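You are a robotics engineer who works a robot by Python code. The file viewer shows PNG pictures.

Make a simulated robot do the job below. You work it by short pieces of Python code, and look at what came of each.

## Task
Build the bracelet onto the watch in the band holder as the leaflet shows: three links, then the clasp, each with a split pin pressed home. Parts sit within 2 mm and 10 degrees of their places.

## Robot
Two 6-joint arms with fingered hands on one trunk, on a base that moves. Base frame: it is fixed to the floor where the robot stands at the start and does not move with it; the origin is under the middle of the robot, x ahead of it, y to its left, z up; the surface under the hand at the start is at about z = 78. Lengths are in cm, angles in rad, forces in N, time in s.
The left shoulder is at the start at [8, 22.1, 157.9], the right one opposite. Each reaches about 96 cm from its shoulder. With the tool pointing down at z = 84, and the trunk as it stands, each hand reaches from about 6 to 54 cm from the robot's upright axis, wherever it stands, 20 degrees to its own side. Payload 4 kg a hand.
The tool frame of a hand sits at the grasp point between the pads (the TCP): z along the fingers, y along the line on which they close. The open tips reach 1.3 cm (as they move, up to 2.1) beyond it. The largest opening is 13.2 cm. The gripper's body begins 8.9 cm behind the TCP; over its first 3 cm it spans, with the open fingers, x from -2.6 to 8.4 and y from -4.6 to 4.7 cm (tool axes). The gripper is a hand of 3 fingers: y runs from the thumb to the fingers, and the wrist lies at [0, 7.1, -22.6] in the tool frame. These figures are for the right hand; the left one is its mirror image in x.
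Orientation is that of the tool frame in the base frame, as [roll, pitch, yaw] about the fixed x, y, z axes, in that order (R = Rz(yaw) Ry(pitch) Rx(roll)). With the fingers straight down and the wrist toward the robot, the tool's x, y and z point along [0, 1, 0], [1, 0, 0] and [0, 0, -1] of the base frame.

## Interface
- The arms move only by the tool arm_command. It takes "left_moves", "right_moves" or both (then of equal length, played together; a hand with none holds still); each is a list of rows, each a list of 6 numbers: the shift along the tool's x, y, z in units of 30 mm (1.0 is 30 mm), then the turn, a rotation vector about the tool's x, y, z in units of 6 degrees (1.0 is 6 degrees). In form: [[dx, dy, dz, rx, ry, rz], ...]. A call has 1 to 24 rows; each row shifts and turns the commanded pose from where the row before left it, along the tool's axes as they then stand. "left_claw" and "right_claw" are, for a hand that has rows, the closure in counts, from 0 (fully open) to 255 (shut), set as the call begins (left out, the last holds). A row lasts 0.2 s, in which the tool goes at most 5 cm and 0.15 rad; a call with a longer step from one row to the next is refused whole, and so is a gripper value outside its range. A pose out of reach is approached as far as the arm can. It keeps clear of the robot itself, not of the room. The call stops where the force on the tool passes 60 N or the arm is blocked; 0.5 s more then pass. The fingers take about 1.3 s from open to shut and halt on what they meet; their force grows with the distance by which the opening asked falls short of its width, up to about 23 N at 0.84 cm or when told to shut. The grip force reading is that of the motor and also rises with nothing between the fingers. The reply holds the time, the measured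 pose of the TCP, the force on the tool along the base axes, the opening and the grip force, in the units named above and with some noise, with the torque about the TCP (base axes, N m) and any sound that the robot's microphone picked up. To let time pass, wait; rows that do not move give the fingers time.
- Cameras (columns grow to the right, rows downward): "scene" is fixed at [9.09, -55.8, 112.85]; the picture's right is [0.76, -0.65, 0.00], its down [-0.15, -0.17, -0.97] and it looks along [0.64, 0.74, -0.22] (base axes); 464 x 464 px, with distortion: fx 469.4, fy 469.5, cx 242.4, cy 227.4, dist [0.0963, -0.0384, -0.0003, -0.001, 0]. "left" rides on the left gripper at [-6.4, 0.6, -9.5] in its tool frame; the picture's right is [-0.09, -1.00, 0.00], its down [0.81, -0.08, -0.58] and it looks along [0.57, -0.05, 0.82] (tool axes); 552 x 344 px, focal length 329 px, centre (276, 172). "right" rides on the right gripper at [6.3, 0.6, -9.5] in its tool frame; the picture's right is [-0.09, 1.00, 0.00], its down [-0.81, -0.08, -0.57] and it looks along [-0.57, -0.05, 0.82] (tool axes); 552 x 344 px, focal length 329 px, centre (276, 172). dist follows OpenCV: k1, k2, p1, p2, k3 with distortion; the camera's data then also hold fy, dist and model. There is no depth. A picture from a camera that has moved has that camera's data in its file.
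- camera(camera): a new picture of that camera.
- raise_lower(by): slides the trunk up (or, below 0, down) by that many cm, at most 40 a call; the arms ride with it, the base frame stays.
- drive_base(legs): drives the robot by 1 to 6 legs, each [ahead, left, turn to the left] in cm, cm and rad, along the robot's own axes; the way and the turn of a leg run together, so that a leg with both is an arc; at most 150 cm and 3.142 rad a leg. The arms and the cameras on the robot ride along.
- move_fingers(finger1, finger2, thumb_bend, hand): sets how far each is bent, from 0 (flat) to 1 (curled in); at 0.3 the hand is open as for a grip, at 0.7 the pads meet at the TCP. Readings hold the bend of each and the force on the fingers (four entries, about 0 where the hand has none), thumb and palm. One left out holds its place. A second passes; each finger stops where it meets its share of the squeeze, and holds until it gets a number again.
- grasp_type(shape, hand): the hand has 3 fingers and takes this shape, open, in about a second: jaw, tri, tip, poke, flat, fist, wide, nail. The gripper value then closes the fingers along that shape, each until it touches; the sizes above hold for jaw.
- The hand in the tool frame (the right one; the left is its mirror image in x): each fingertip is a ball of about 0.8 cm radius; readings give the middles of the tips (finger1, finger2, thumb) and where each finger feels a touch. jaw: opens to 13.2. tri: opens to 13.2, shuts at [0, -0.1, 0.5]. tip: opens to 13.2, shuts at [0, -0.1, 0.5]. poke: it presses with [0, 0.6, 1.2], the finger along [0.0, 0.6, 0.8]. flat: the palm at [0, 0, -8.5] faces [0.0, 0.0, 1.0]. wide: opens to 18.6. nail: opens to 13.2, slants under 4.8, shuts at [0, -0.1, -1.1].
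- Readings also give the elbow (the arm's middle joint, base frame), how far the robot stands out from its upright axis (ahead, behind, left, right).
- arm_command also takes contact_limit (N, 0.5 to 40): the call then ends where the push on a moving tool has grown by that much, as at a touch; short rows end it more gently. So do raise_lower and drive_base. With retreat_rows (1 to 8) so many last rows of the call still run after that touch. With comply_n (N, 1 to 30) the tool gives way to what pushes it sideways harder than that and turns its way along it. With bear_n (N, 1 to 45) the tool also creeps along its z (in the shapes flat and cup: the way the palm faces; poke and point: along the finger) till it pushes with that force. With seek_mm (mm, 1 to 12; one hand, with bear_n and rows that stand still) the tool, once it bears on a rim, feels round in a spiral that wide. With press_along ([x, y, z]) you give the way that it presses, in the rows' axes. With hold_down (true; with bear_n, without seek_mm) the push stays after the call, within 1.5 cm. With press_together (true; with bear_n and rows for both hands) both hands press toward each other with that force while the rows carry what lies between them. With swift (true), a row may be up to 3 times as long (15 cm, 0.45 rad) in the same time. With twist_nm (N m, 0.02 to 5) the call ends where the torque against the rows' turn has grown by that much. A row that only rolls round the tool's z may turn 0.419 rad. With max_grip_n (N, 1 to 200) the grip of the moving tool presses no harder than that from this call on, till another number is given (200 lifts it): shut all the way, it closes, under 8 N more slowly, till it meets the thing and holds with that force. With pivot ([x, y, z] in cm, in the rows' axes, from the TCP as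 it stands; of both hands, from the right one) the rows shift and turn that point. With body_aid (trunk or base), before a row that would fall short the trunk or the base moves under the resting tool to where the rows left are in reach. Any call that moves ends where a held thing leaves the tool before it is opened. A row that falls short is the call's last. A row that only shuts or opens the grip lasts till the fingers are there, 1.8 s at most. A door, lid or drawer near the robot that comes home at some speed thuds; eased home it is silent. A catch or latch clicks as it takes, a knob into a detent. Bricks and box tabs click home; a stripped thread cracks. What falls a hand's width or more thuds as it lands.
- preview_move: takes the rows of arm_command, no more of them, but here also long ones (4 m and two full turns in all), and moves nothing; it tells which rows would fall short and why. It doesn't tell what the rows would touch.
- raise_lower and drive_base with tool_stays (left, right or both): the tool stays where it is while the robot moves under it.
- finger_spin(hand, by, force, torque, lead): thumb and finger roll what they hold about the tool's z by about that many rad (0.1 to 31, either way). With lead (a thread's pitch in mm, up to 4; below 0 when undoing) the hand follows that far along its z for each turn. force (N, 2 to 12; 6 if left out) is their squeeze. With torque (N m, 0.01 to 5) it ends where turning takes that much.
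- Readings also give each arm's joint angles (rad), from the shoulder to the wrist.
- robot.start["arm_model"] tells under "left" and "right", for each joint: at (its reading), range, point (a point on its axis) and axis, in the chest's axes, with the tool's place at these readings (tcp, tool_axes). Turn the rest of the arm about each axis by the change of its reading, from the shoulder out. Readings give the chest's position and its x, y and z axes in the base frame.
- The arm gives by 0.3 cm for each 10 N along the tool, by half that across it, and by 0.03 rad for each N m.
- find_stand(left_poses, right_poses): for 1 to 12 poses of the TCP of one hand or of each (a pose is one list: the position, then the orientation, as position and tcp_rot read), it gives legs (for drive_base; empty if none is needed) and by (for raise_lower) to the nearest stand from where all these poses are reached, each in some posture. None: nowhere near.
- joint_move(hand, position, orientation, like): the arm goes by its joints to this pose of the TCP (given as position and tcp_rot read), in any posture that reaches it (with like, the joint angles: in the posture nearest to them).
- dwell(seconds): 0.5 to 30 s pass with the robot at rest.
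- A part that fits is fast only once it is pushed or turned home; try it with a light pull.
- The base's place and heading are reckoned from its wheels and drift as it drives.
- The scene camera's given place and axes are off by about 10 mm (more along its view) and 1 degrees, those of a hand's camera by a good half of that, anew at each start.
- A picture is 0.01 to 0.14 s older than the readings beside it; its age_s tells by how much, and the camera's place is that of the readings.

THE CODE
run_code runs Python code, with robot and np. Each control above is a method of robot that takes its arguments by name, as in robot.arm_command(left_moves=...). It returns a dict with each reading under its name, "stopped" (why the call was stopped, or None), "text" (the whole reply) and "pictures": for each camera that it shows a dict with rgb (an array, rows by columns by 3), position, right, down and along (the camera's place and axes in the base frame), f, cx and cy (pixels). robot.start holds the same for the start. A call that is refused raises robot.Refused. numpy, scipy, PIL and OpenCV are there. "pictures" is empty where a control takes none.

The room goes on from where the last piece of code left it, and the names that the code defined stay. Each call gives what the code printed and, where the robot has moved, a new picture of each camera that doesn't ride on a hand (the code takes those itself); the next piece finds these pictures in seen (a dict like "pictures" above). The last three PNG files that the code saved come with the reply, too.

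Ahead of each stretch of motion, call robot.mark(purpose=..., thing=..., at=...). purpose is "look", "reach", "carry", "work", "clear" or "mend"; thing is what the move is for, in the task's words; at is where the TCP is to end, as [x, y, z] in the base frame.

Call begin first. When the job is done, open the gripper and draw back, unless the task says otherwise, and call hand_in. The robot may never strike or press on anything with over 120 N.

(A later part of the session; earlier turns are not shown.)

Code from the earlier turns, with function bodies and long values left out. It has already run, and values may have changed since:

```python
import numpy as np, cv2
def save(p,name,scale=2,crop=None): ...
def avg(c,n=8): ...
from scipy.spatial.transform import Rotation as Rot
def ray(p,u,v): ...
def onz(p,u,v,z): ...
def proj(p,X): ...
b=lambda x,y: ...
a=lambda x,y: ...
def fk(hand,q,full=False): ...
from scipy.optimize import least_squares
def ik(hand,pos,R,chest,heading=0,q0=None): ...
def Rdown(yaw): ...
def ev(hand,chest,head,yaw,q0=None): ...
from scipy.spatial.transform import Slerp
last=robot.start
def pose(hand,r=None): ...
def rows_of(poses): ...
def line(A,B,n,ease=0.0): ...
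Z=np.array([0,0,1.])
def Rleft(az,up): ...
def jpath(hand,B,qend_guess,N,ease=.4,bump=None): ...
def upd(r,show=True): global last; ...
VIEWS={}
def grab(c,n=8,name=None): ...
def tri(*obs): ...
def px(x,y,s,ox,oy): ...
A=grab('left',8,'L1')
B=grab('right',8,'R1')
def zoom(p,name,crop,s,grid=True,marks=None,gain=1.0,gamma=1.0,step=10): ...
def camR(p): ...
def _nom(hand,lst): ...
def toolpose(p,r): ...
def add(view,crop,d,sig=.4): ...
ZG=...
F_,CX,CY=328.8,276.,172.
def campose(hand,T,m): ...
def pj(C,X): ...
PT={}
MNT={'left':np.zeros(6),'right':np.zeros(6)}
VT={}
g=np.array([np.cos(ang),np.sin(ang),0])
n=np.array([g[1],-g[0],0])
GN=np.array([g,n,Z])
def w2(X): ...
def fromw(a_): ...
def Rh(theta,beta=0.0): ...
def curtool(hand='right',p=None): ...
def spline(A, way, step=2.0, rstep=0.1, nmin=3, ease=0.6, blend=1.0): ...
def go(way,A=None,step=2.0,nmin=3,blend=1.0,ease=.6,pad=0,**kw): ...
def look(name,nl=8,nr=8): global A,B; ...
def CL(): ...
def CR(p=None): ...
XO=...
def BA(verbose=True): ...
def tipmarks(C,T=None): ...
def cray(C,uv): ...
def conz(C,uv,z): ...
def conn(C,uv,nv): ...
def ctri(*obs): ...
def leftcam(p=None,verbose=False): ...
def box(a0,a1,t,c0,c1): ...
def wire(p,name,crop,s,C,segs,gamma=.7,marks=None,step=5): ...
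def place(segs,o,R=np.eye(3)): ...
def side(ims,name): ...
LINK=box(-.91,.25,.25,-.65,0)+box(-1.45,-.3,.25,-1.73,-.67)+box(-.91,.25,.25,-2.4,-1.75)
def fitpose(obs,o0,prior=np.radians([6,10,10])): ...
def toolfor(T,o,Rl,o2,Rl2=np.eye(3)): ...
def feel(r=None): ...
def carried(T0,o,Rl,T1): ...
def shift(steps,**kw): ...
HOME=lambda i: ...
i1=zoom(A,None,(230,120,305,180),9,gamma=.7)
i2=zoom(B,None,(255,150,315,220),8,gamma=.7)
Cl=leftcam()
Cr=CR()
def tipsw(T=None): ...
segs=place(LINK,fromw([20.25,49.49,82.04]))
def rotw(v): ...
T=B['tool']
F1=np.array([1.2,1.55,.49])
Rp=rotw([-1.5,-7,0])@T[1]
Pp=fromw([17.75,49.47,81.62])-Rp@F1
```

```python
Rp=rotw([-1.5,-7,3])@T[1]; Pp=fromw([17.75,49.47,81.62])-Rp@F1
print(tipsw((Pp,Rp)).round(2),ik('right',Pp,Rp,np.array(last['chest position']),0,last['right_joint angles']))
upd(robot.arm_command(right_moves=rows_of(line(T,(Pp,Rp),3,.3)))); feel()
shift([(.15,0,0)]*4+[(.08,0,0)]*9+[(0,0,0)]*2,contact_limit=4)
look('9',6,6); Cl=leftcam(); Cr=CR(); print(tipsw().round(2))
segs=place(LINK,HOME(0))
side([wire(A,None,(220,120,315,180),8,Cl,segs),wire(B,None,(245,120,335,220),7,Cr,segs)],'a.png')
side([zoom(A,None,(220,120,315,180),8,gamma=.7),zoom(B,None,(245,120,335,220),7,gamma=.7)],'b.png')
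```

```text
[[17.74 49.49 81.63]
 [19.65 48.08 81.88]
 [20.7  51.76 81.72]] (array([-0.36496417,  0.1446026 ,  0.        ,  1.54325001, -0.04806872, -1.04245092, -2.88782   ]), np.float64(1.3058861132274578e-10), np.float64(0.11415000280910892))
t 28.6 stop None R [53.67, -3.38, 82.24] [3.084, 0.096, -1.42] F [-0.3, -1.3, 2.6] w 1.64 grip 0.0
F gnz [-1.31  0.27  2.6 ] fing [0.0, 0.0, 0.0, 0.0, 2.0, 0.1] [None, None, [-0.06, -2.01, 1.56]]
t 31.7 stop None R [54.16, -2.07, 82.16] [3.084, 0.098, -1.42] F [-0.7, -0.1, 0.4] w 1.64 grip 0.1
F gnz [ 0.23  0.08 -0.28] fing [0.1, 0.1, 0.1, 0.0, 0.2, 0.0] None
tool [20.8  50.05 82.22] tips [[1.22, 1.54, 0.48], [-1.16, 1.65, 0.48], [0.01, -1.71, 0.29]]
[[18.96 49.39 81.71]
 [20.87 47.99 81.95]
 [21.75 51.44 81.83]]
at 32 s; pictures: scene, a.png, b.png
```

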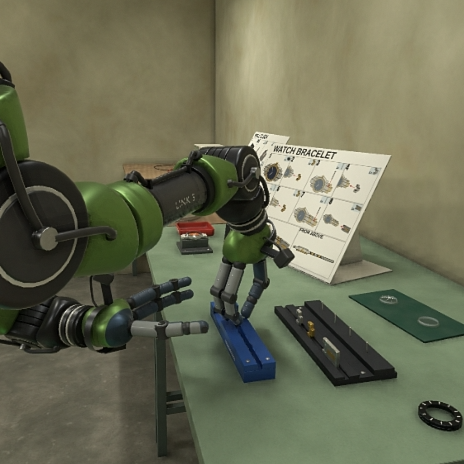

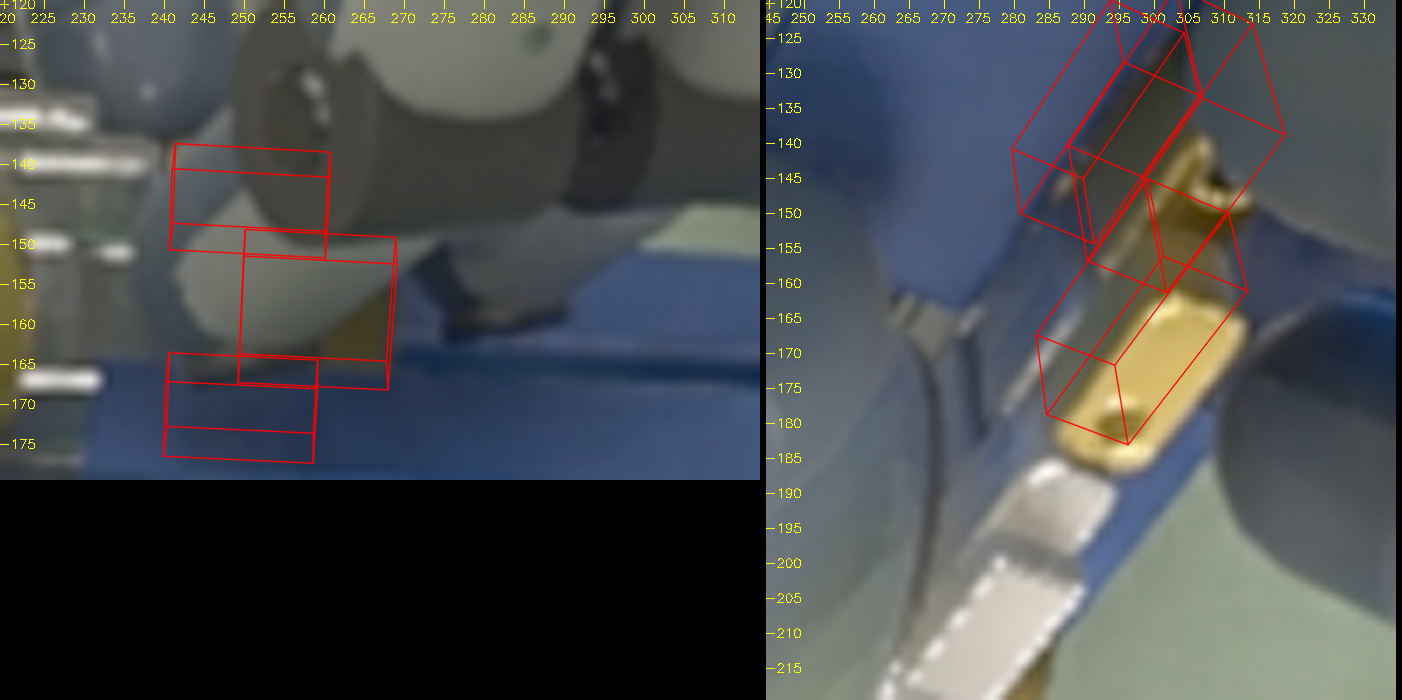

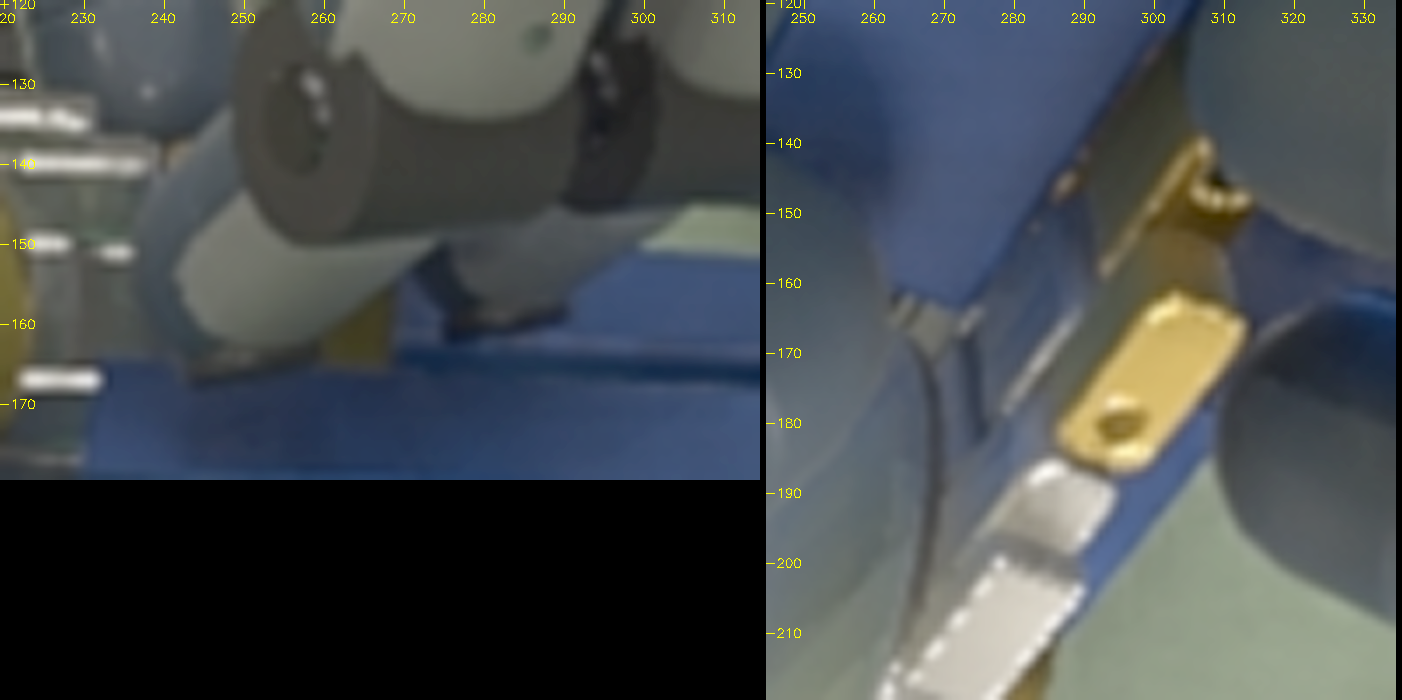

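```python
shift([(.04,0,0)]*4+[(0,0,0)]*3,contact_limit=2.5)
look('10',6,6); Cl=leftcam(verbose=True); Cr=CR(); print(tipsw().round(2))
side([zoom(VIEWS['R9'],None,(270,135,325,205),12,gamma=.8,step=5),zoom(B,None,(270,135,325,205),12,gamma=.8,step=5)],'a.png')
side([zoom(VIEWS['L9'],None,(230,130,285,175),12,gamma=.7,step=5),zoom(A,None,(230,130,285,175),12,gamma=.7,step=5)],'b.png')
```

```text
t 33.3 stop None R [54.27, -2.02, 82.06] [3.084, 0.098, -1.42] F [-0.1, -0.8, 1.9] w 1.54 grip 0.1
F gnz [-0.63  0.11  1.11] fing [0.3, 0.0, 0.1, 0.1, 0.8, 0.0] [[0.58, 1.21, 0.8], None, [0.18, -1.84, 1.53]]
tool [20.91 50.22 82.06] tips [[1.11, 1.6, 0.62], [-1.16, 1.65, 0.48], [0.01, -1.71, 0.29]]
20 [ 0.0404 -0.0837 -0.0944  0.0003 -0.0006  0.0012] 0.10142100403173515
[[19.13 49.43 81.43]
 [20.98 48.16 81.79]
 [21.86 51.61 81.68]]
at 33 s; pictures: scene, a.png, b.png
```

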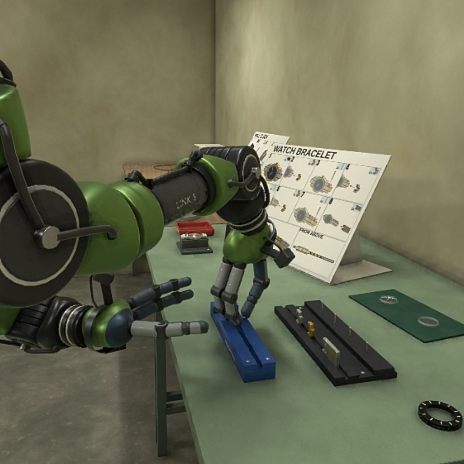

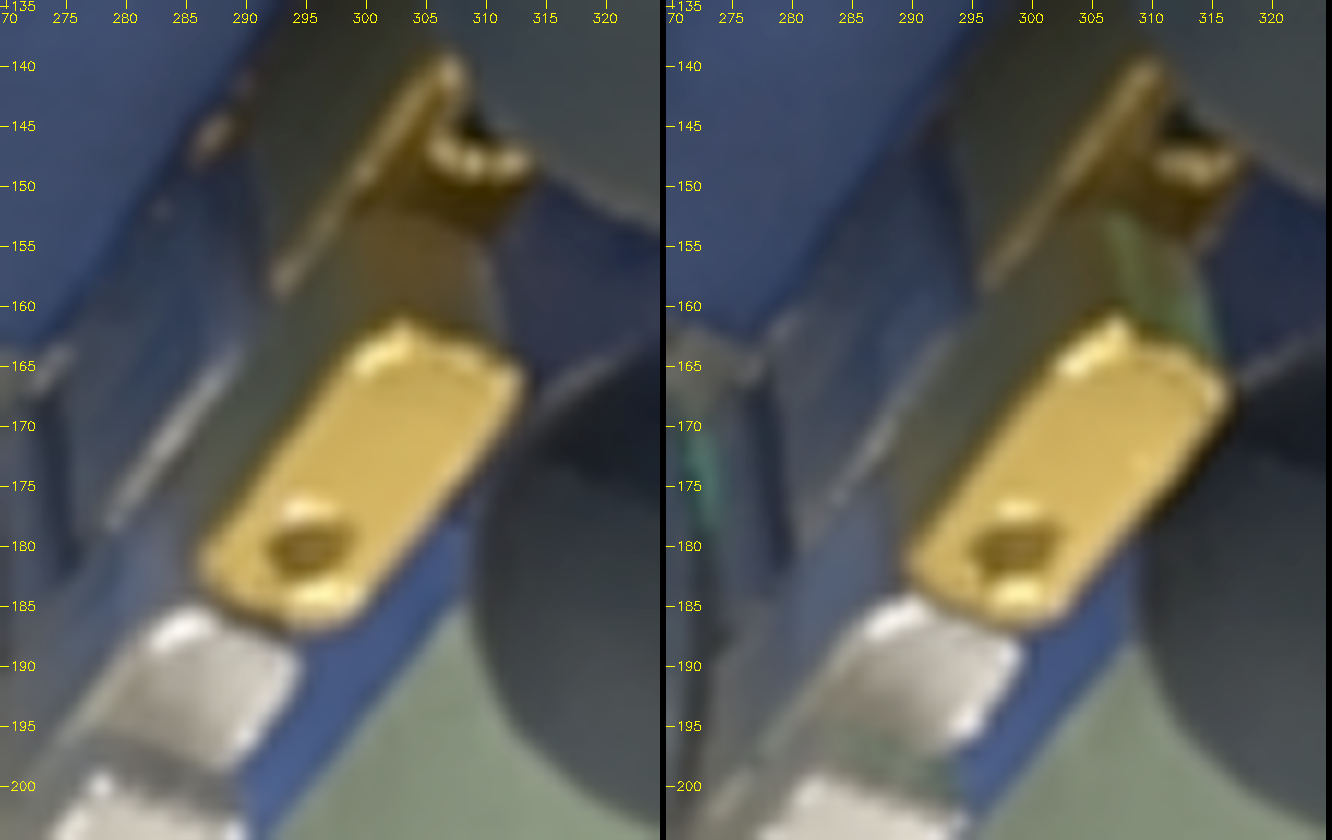

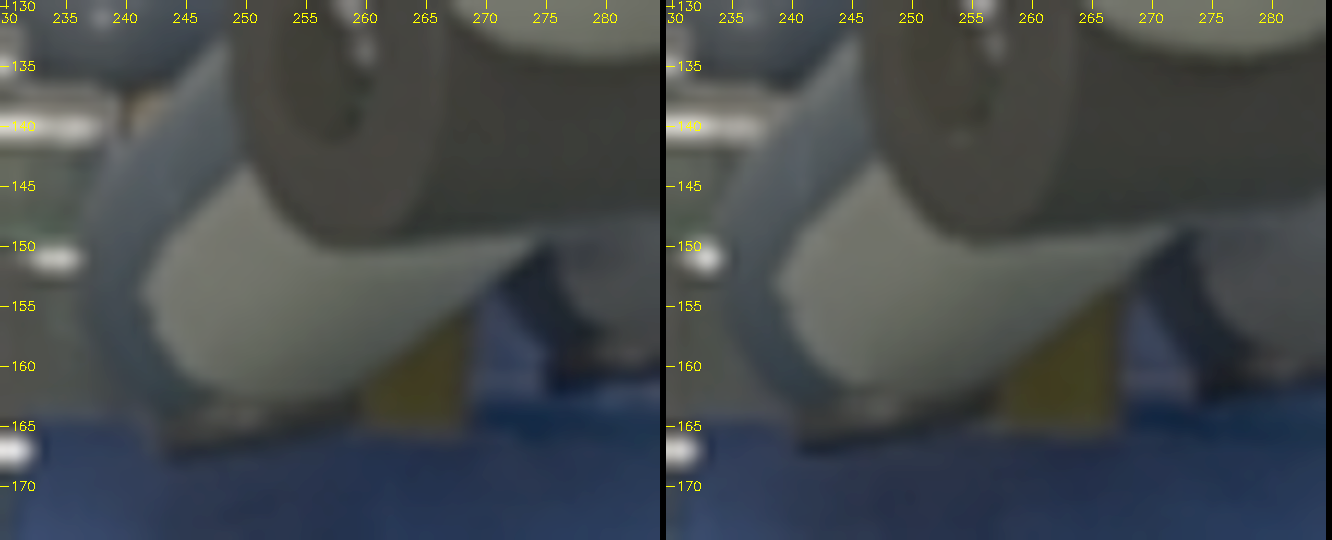

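```python
f2p=np.array([-1.2,.58,.44]); thp=np.array([0,-.62,.30]); PP=(f2p+thp)/2+np.array([0,0,0.])
def Rpin(theta,gam):
    l=(thp-f2p)/np.linalg.norm(thp-f2p); m=np.cross([0,0,1.],l); m/=np.linalg.norm(m)
    if m[0]<0: m=-m
    d0=np.array([0,0,1.])-l*l[2]; d0/=np.linalg.norm(d0)
    d=d0*np.cos(np.radians(gam))+m*np.sin(np.radians(gam))   # pin's down direction in the tool frame
    ax=np.cross(d,[0,0,1.]); Q=Rot.from_rotvec(ax/np.linalg.norm(ax)*np.arccos(d[2])).as_matrix()
    return Rh(theta)@Q,d
RP,PD=Rpin(0,10); print(PD,RP@PD)
ch=np.array(last['chest position']); q_=last['right_joint angles']
for nm,w in [('p1',w2(PT['p1'])),('p4',w2(PT['p4'])),('j1',[21.16,49.5,83.3]),('j4',[17.5,49.5,83.3])]:
    for dz in (0,3):
        p=fromw(np.array(w)+[0,0,dz-.2])-RP@PP; q,e,m=ik('right',p,RP,ch,0,[-.4,.4,0,1.2,-.5,-1.1,-2.2]); print(nm,dz,q.round(2),round(e,2),round(m,2))
gp=fromw(w2(PT['p1'])+[0,0,-.2])-RP@PP
for t in [(1.2,2.09,.52),(-1.2,2.09,.52),(0,-2.18,.39),f2p,thp]: print(w2(gp+RP@np.array(t)).round(2))
T=B['tool']
robot.mark(purpose='reach',thing='first split pin',at=[float(x) for x in gp])
Rm=Slerp([0,1],Rot.from_matrix([T[1],RP]))(.04).as_matrix()
r=go([(T[0]+Z*3.2-.5*g,Rm),(gp+Z*3.4-1.5*n,RP),(gp+Z*2.2,RP)],A=T,step=1.1,blend=1.6,right_claw=205)
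look('11'); Cl=leftcam(verbose=True); Cr=CR(); print(tipsw().round(2))
zoom(A,'a.png',(190,50,290,190),7,gamma=.7,marks=tipmarks(Cl)+[pj(Cl,PT[k]) for k in ['p1','p1b','p2']])
zoom(B,'b.png',(0,0,552,344),2.5,step=50,gamma=.8,marks=[pj(Cr,PT[k]) for k in PT])
```

```text
[0.18004044 0.06553517 0.98147368] [ 0.  0. -1.]
p1 0 [-0.28  0.48  0.    0.99 -0.49 -0.84 -2.15] 0.0 0.86
p1 3 [-0.28  0.47  0.    1.11 -0.46 -0.92 -2.2 ] 0.0 0.8
p4 0 [-0.04  0.21  0.    1.4  -0.26 -0.87 -2.51] 0.0 0.49
p4 3 [-0.04  0.21  0.    1.49 -0.24 -0.95 -2.54] 0.0 0.46
j1 0 [-0.5   0.09  0.    1.62 -0.55 -1.14 -2.06] 0.0 0.87
j1 3 [-0.5   0.09  0.    1.7  -0.53 -1.21 -2.1 ] 0.0 0.79
j4 0 [-0.44  0.01  0.    1.71 -0.51 -1.12 -2.12] 0.0 0.86
j4 3 [-0.44  0.02  0.    1.79 -0.5  -1.2  -2.16] 0.0 0.78
[21.99 63.83 80.38]
[24.35 63.82 80.82]
[23.12 68.07 81.01]
[24.33 65.32 80.99]
[23.12 66.51 80.99]
t 37.5 stop None R [69.46, -6.42, 83.41] [-3.077, 0.186, -1.995] F [0.3, 0.8, 0.1] w 2.64 grip 0.0
tool [23.28 65.83 83.43] tips [[1.25, 2.15, 0.5], [-1.24, 2.12, 0.5], [0.02, -2.26, 0.35]]
22 [ 0.0307 -0.0671 -0.0877  0.0002 -0.0005  0.001 ] 0.10837804914950767
[[22.15 63.73 82.57]
 [24.6  63.74 83.03]
 [23.32 68.11 83.22]]
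at 38 s; pictures: scene, a.png, b.png
```

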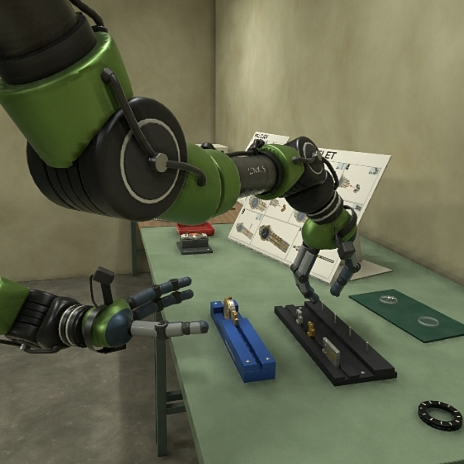

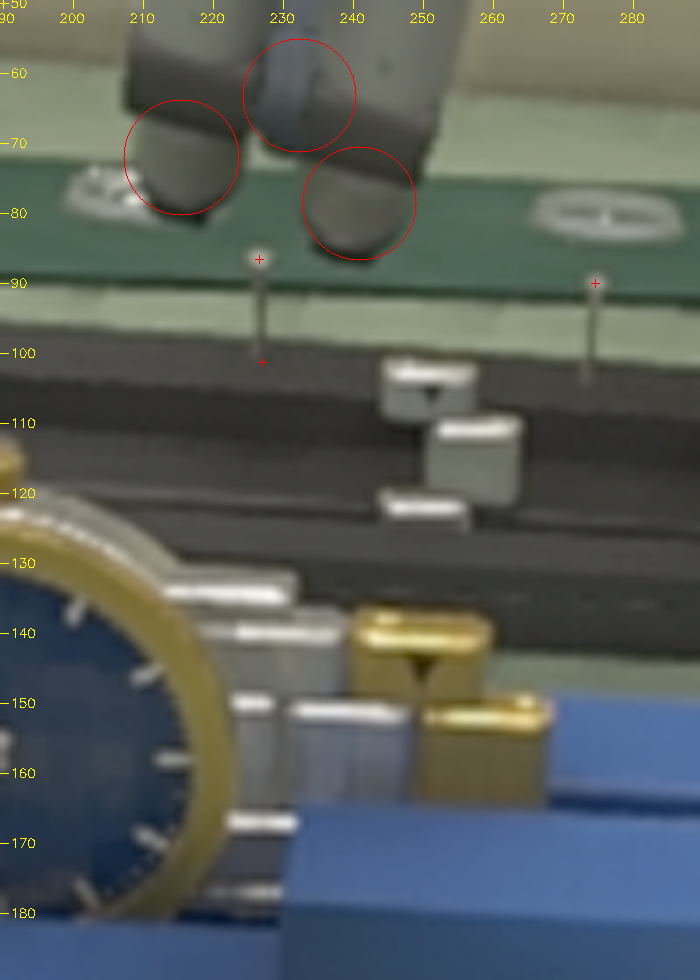

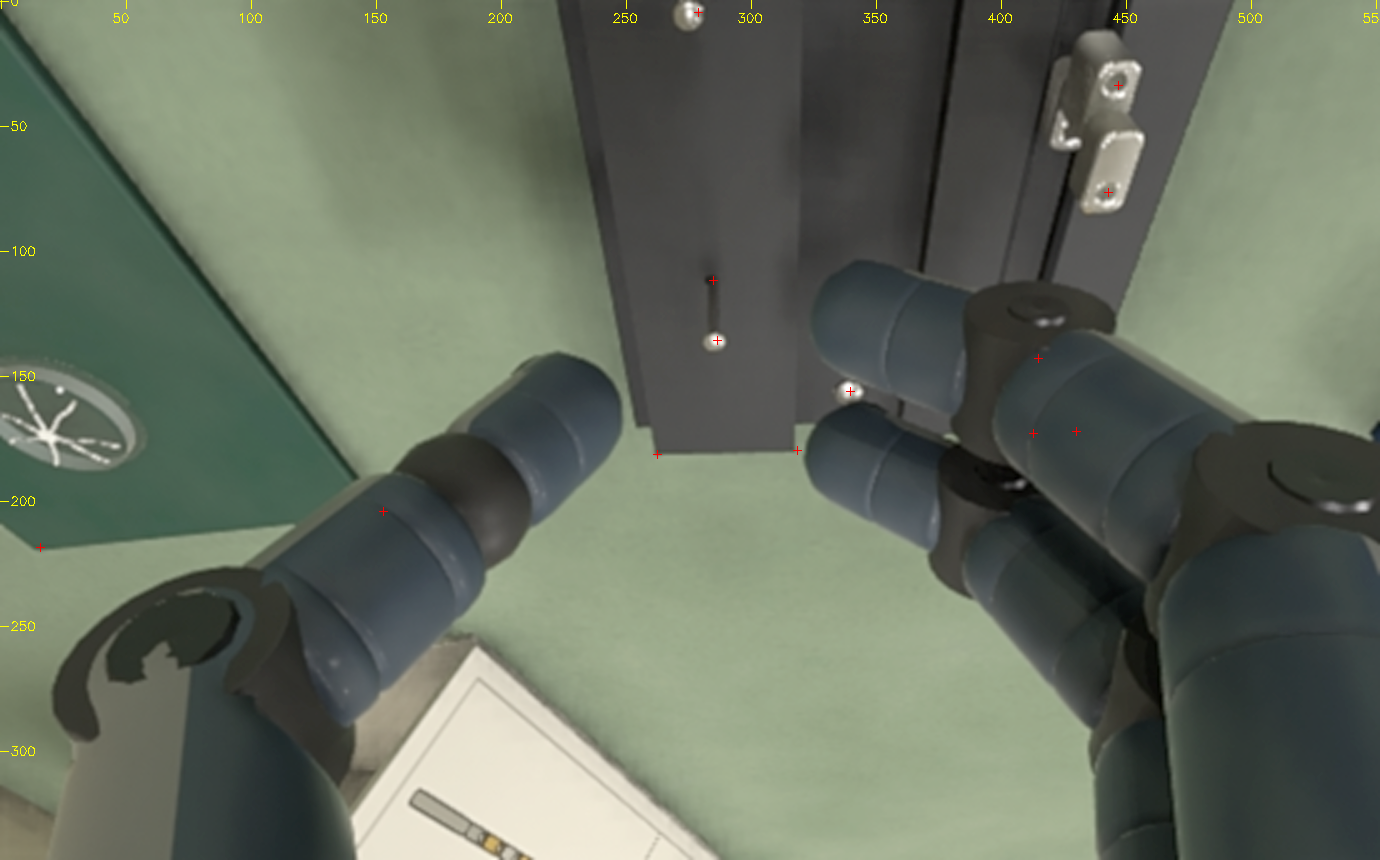

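```python
zoom(B,'a.png',(250,95,355,190),10,gamma=.7,step=5)
side([zoom(B,None,(262,0,292,25),12,gamma=.7,step=5),zoom(B,None,(410,5,465,90),11,gamma=.8,step=5)],'b.png')
segs=place(LINK,HOME(0))
side([wire(A,None,(225,128,275,170),14,Cl,segs),zoom(A,None,(225,128,275,170),14,gamma=.7,step=5)],'c.png')
```

```text
at 38 s; pictures: a.png, b.png, c.png
```

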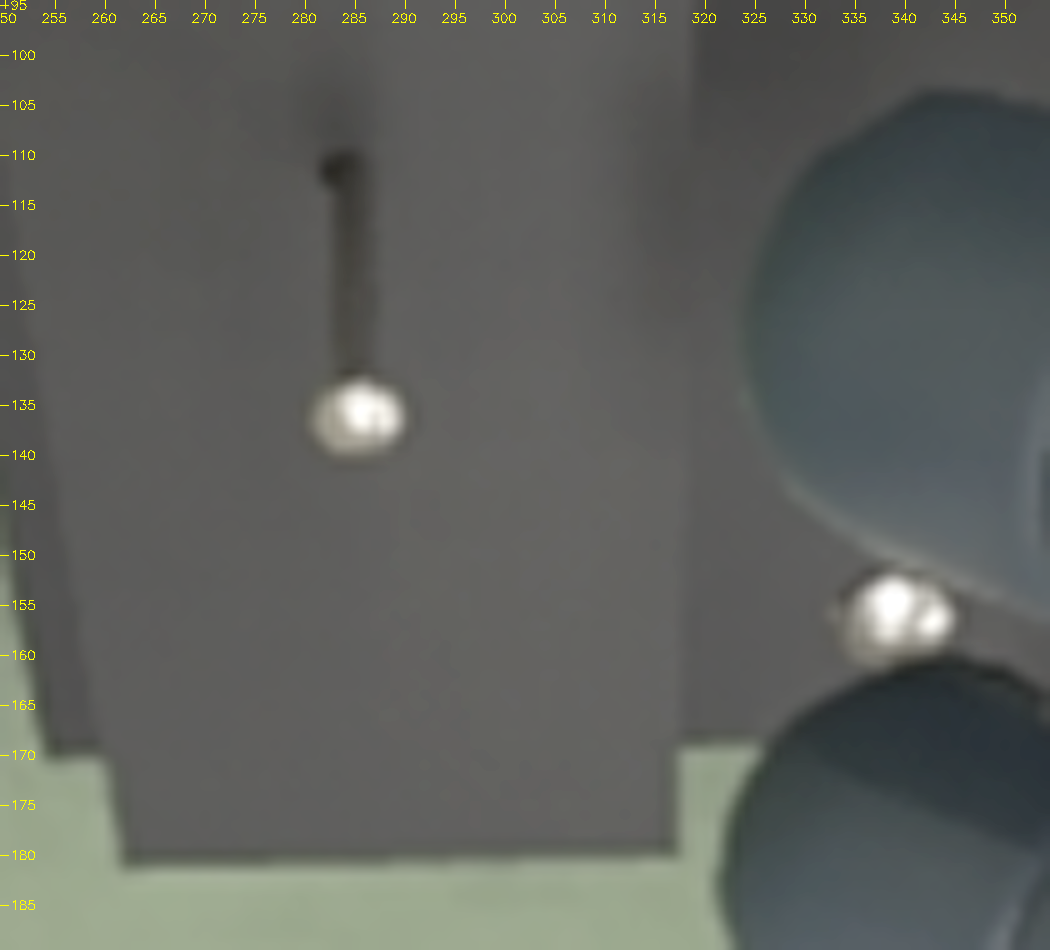

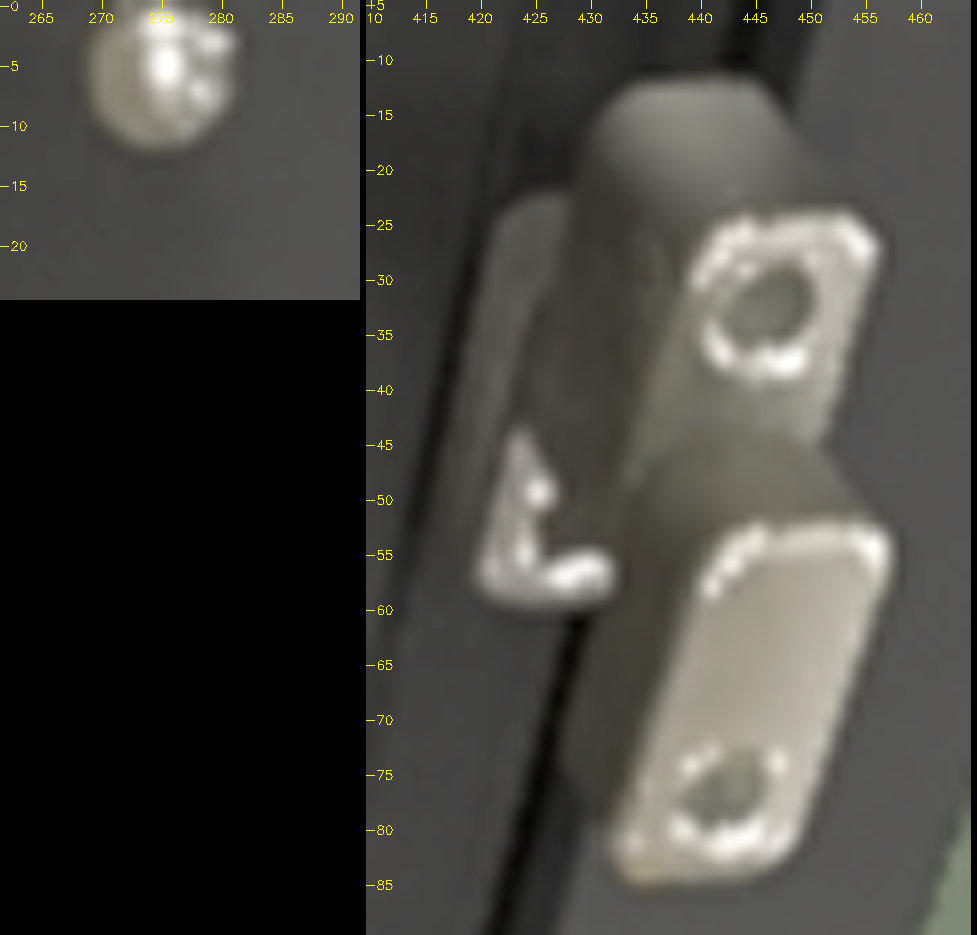

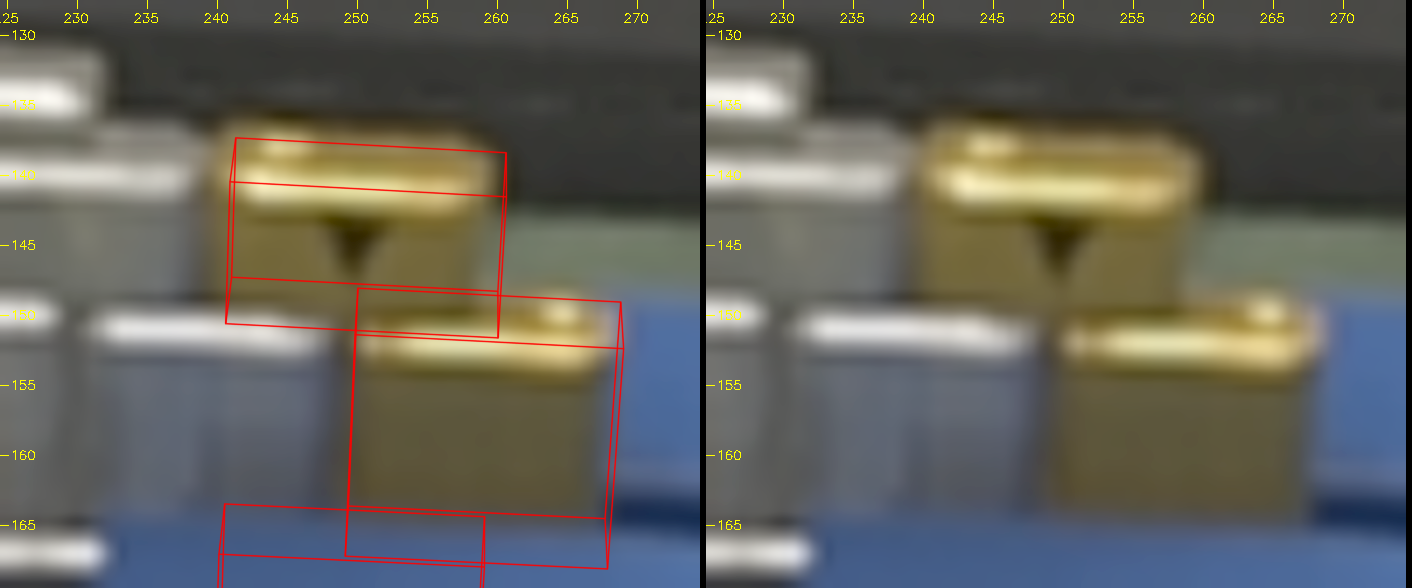

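```python
add('R11',(250,95,10),dict(p1=(357,416),p1b=(346,176),lbL=(120,868),lfL=(679,856),tsL=(897,617)))
add('R11',(262,0,12),dict(p2=(160,74)))
add('R11',(410,5,11),dict(L2c=(725-366,792),L2t=(762-366,309)))
add('R11',(0,0,2.5),dict(matFL=(38,550)),.7)
XO+=[('L1','R11',np.array([-1.2,2.1,.51]),np.array([216.2,72.6]),np.array([.7,1.2])),('L1','R11',np.array([1.2,2.1,.51]),np.array([240.8,79.2]),np.array([.7,1.2]))]
ZG[1]=['p1','p2','p3','p4']
BA()
for k in ['L2c','L2t','wR','p1','p1b','p2','p2b','p3','p4','lfL']: print(k,w2(PT[k]).round(2))
T=VT['R11']; print(w2(T[0]+T[1]@PP))
pin=PT['p1']+(PT['p1b']-PT['p1'])*.14
gp=pin-RP@PP; print(w2(pin))
robot.mark(purpose='reach',thing='first split pin',at=[float(x) for x in gp])
go([(gp+Z*1.2,RP),(gp,RP)],A=T,step=.45,blend=.4,contact_limit=2.5,pad=1); feel()
look('12'); Cl=leftcam(verbose=True); Cr=CR(); print(tipsw().round(2))
C0=campose('right',(np.zeros(3),np.eye(3)),MNT['right'])
zoom(A,'a.png',(195,60,265,115),14,gamma=.7,step=5,marks=tipmarks(Cl)+[pj(Cl,PT[k]) for k in ['p1','p1b']])
zoom(B,'b.png',(220,110,360,225),8,gamma=.7,marks=[pj(Cr,PT[k]) for k in PT]+[(*pj(C0,T[1].T@RP@(PP-PD*.22)),5)])
```

```text
cost 57.02222077363156 439
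[-0.1219  0.0753 -0.7492 -0.0035  0.0076  0.0186] [0.0838 0.1098 0.0892 0.0021 0.0032 0.0023]
[ 0.1475 -0.3949  0.0933 -0.0031  0.007  -0.0061] [0.0356 0.0379 0.0441 0.0018 0.0029 0.0027]
  out R0 hnB [0.8 1.1]
  out R1 crown [0.3 0.9]
tips [ 0.6 -1.7  0.4 -0.3 -0.7  0.7 -0.1 -0.9  0.3  0.  -0.7  0.7 -1.8 -0.5 -0.4 -0.1 -0.2  0.3 -0.3  0.1]
{'L0': [-0.0, 0.01, 0.02], 'L1': [-0.01, -0.0, -0.02], 'R0': [0.01, 0.02, 0.0], 'R1': [0.02, 0.02, 0.01], 'R11': [-0.02, 0.0, -0.02], 'R2': [-0.03, -0.02, 0.01], 'R4': [0.03, -0.02, -0.01]}
L2c [21.34 60.49 81.24]
L2t [20.15 60.51 80.58]
wR [21.17 49.49 81.33]
p1 [23.72 65.93 81.19]
p1b [23.66 66.02 79.62]
p2 [18.72 65.91 81.2 ]
p2b [18.68 66.01 79.62]
p3 [13.71 65.88 81.2 ]
p4 [ 8.71 65.79 81.19]
lfL [28.13 64.53 79.62]
[23.93242718 65.84934077 83.15969473]
[23.71305873 65.93871804 80.97283786]
t 39.1 stop None R [69.45, -6.71, 81.27] [-3.07, 0.186, -1.992] F [-0.2, -0.6, -1.1] w 2.64 grip 0.1
F gnz [-0.63  0.07 -1.1 ] fing [0.0, 0.0, 0.0, 0.0, 0.1, 0.0] None
tool [22.99 65.95 81.27] tips [[1.25, 2.15, 0.5], [-1.24, 2.12, 0.5], [0.02, -2.26, 0.35]]
22 [ 0.0402 -0.0758 -0.0914  0.0003 -0.0005  0.0011] 0.09648751275537394
[[21.86 63.85 80.4 ]
 [24.3  63.85 80.86]
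 [23.03 68.23 81.08]]
at 39 s; pictures: scene, a.png, b.png
```

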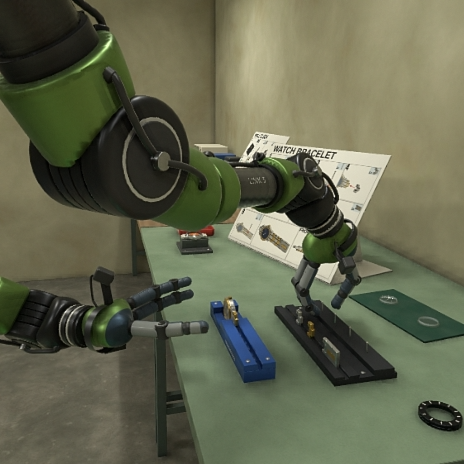

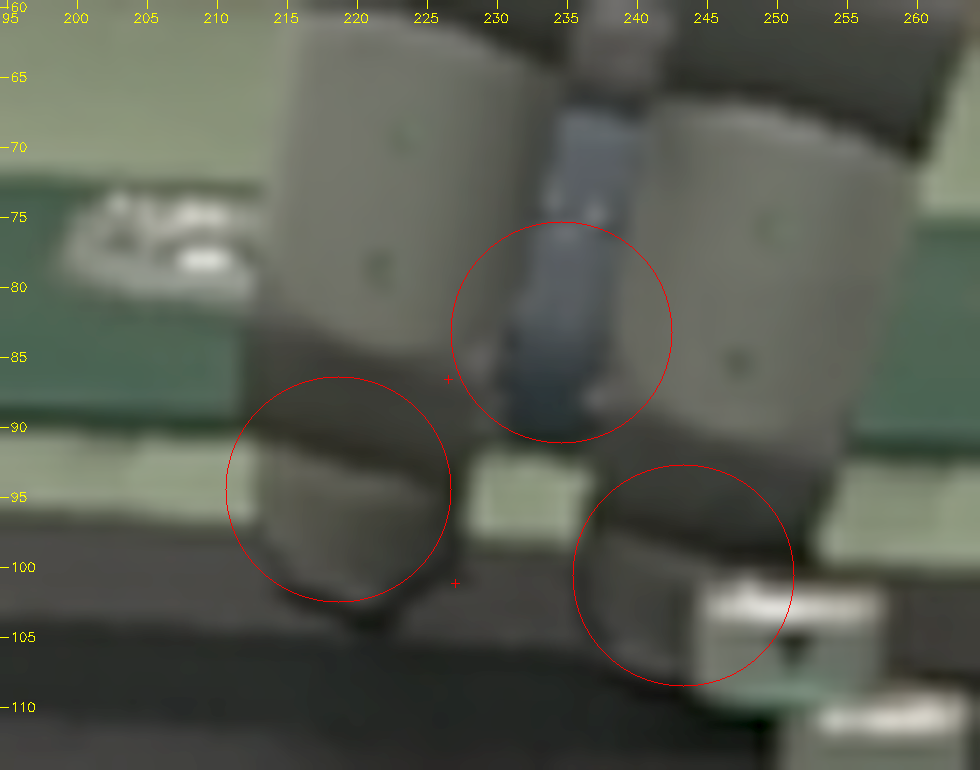

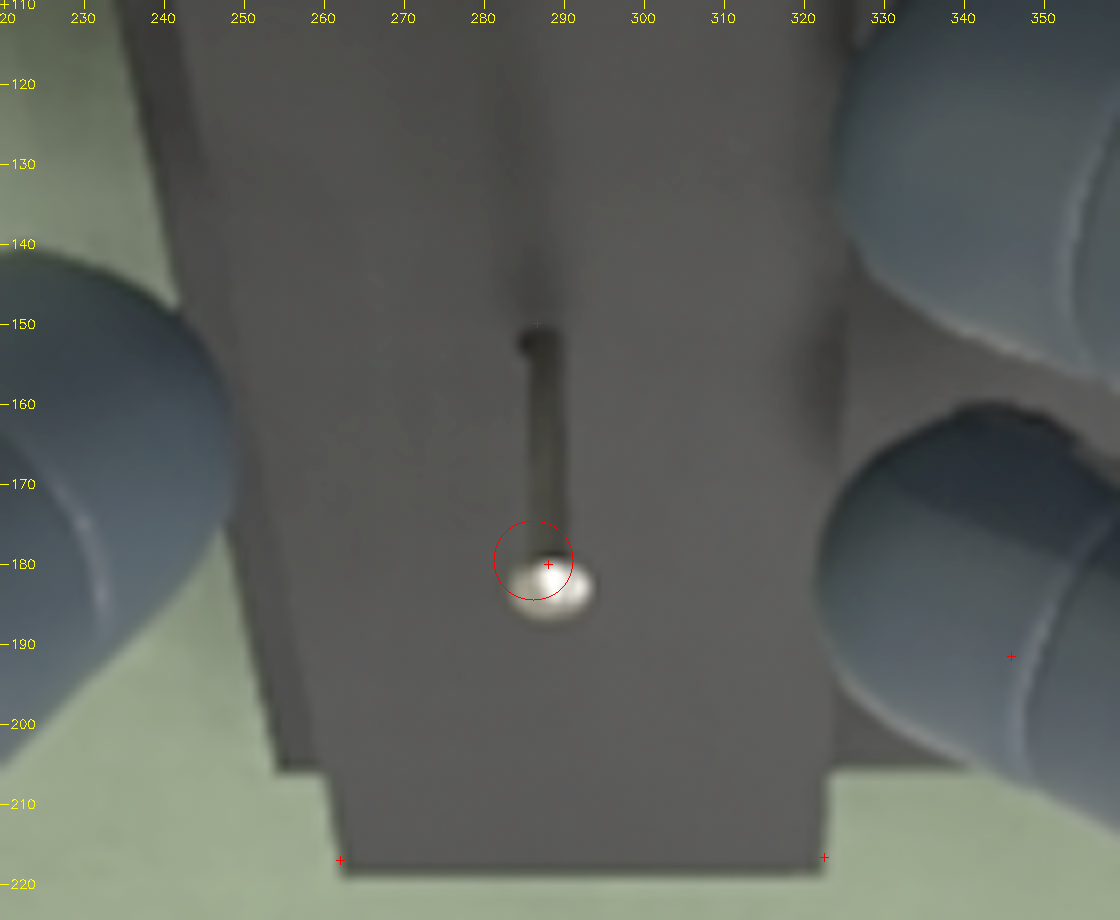

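```python
def pnp(obs,p=None,lines=(),verbose=True,sp=.05,sr=.0008):
    p=p or B; T0=toolpose(p,p['read']) if 'read' in p else p['tool']
    def TT(x): return T0[0]+x[:3],Rot.from_rotvec(x[3:]).as_matrix()@T0[1]
    def f(x):
        C=campose('right',TT(x),MNT['right'])
        return np.concatenate([(pj(C,PT[k] if isinstance(k,str) else k)-np.array(uv))/.35 for k,uv in obs]+[x[:3]/sp,x[3:]/sr])
    s=least_squares(f,np.zeros(6)); p['tool']=TT(s.x)
    if verbose: print('pnp shift',w2(s.x[:3]).round(3),'res px',(s.fun[:-6]*.35).round(1))
    return p['tool']
q=lambda x,y: px(x,y,8,220,110)
T=pnp([('p1',q(551,590)),('p1b',q(541,345)),('lbL',q(342,878)),('lfL',q(823,875))])
print('pin in tool',T[1].T@(pin-T[0]),'want',PP,'shift',w2(pin-(T[0]+T[1]@PP)))
print(np.degrees(Rot.from_matrix(T[1]@RP.T).as_rotvec()))
```

```text
pnp shift [-0.081  0.013 -0.08 ] res px [-0.1 -0.2 -0.2  0.1  0.  -0.1  0.3  0. ]
pin in tool [-0.75094209  0.03789276  0.35689489] want [-0.6  -0.02  0.37] shift [ 0.14606843 -0.06037221  0.03641482]
[ 0.04825868 -0.31898364  0.26497171]
at 39 s; pictures: none, as the robot has not moved
```

```python
shift([(.13,-.06,.02),(0,0,0)])
look('13',4,6); Cr=CR()
zoom(B,'b.png',(220,110,360,225),8,gamma=.7,marks=[(*pj(C0,PP-PD*.22),5)])
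```

```text
t 39.8 stop None R [69.5, -6.62, 81.21] [-3.07, 0.184, -1.99] F [0.3, -1.2, 0.2] w 2.64 grip 0.0
F gnz [-0.96  0.77  0.2 ] fing [0.0, 0.1, 0.1, 0.0, 0.0, 0.1] None
tool [23.08 65.89 81.29] tips [[1.25, 2.15, 0.5], [-1.24, 2.12, 0.5], [0.02, -2.26, 0.35]]
at 40 s; pictures: scene, b.png
```

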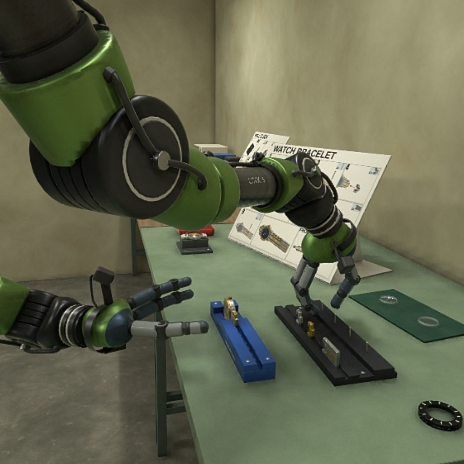

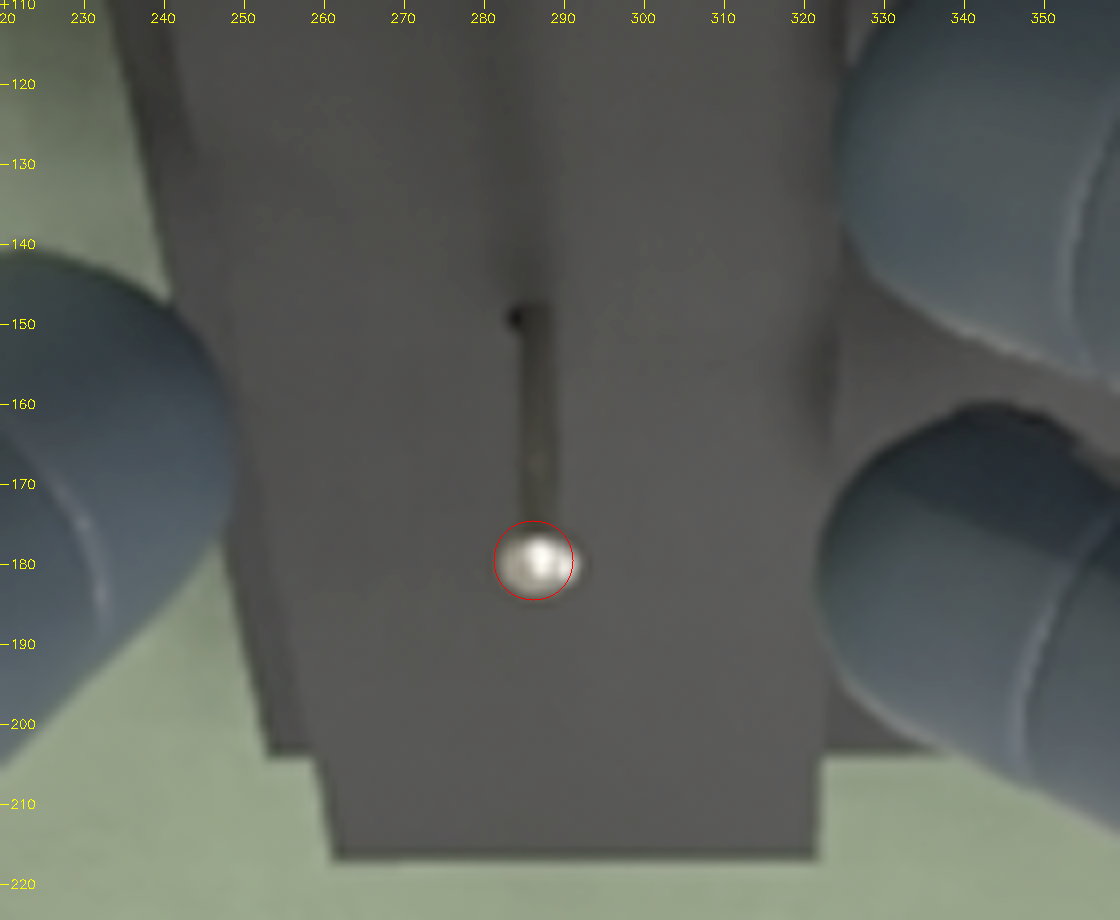

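```python
r=upd(robot.move_fingers(hand='right',finger2=0.745,thumb_bend=0.745)); feel(); print(r['right_bend'])
look('14',4,6); Cr=CR(); Cl=leftcam()
zoom(B,'b.png',(220,110,360,225),8,gamma=.7,marks=[(*pj(C0,PP-PD*.22),5)])
zoom(A,'a.png',(195,60,265,115),14,gamma=.7,step=5)
```

```text
t 41.1 stop None R [69.58, -6.74, 81.39] [-3.068, 0.184, -1.992] F [1.1, -1.1, 0.5] w 1.16 grip 2.6
F gnz [-0.21 -0.06  0.12] fing [0.2, 1.7, 0.0, 0.0, 3.4, 0.0] [None, [-1.01, -0.27, 0.23], [-0.62, -0.19, 0.99]]
[0.62, 0.72, 0.72]
tool [23.02 65.97 81.39] tips [[1.25, 2.15, 0.5], [-1.24, 0.46, 0.11], [-0.09, -0.24, 0.24]]
at 41 s; pictures: scene, b.png, a.png
```

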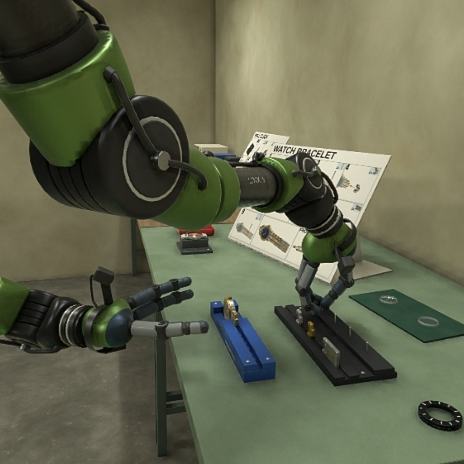

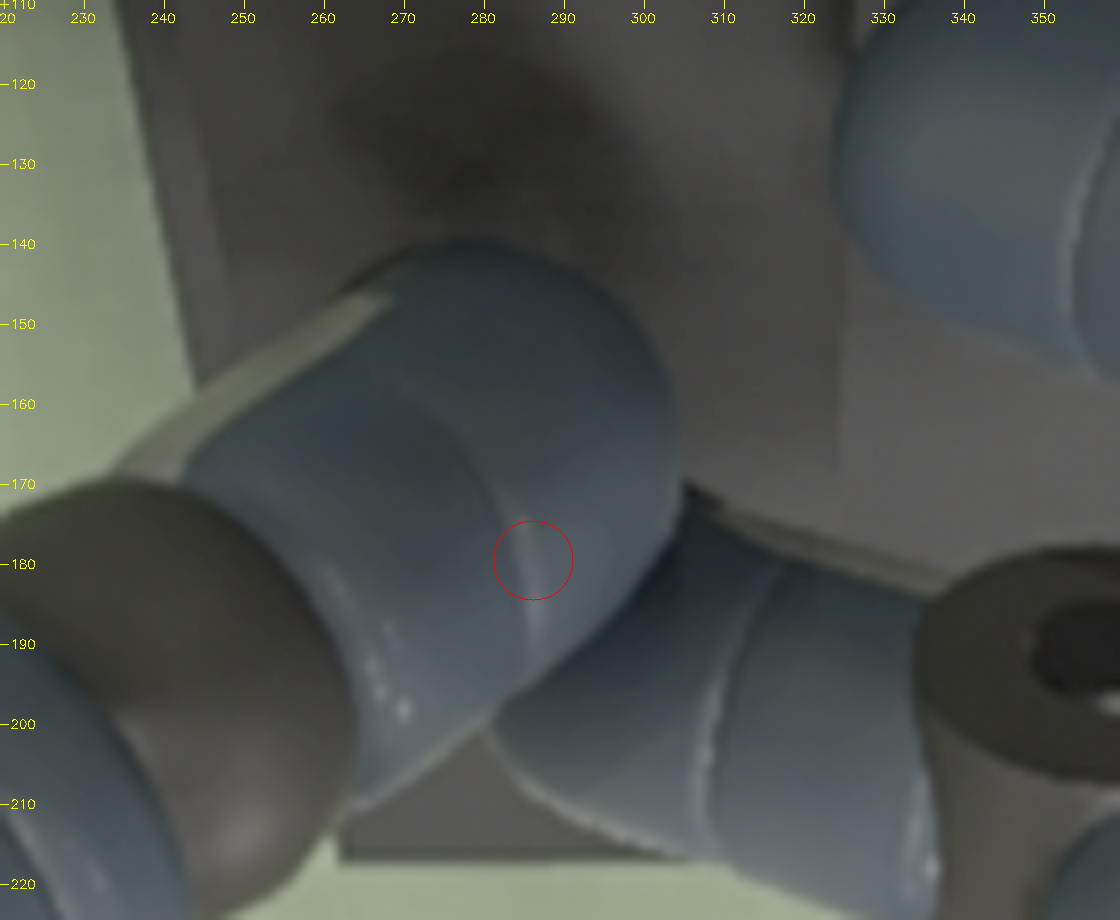

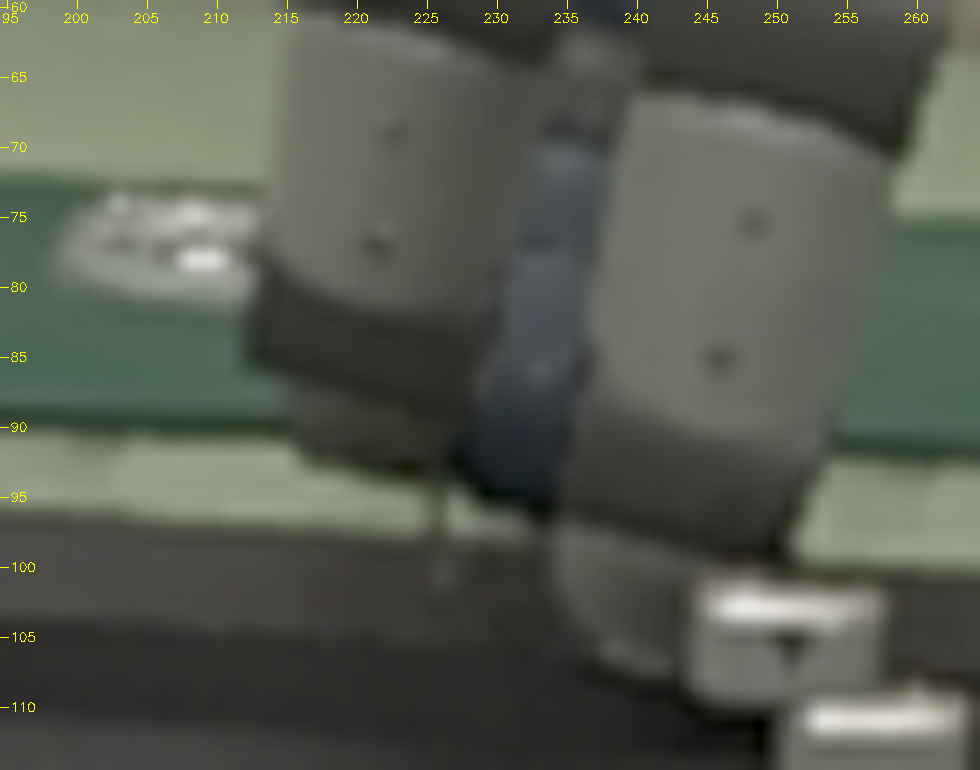

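```python
robot.mark(purpose='mend',thing='first split pin',at=[float(x) for x in B['tool'][0]])
r=upd(robot.move_fingers(hand='right',finger2=0.695,thumb_bend=0.695)); feel(); print(r['right_bend'])
look('15',4,6); Cr=CR(); Cl=leftcam()
zoom(B,'b.png',(220,110,360,225),8,gamma=.7,marks=[(*pj(C0,PP-PD*.22),5)]+[(*pj(C0,np.array(t)),r_*F_/((np.array(t)-C0[0])@C0[1][:,2])) for t,r_ in zip(last['right_fingertips'],(.8,.8,.88))])
zoom(A,'a.png',(195,60,265,115),14,gamma=.7,step=5)
```

```text
t 42.1 stop None R [69.52, -6.59, 81.34] [-3.07, 0.184, -1.99] F [0.5, -0.6, -0.2] w 1.87 grip 0.0
F gnz [-0.47  0.25  0.52] fing [0.1, 0.0, 0.0, 0.0, 0.0, 0.1] None
[0.62, 0.69, 0.69]
tool [23.11 65.89 81.36] tips [[1.25, 2.15, 0.5], [-1.15, 1.04, 0.57], [-0.09, -1.05, 0.38]]
at 42 s; pictures: scene, b.png, a.png
```

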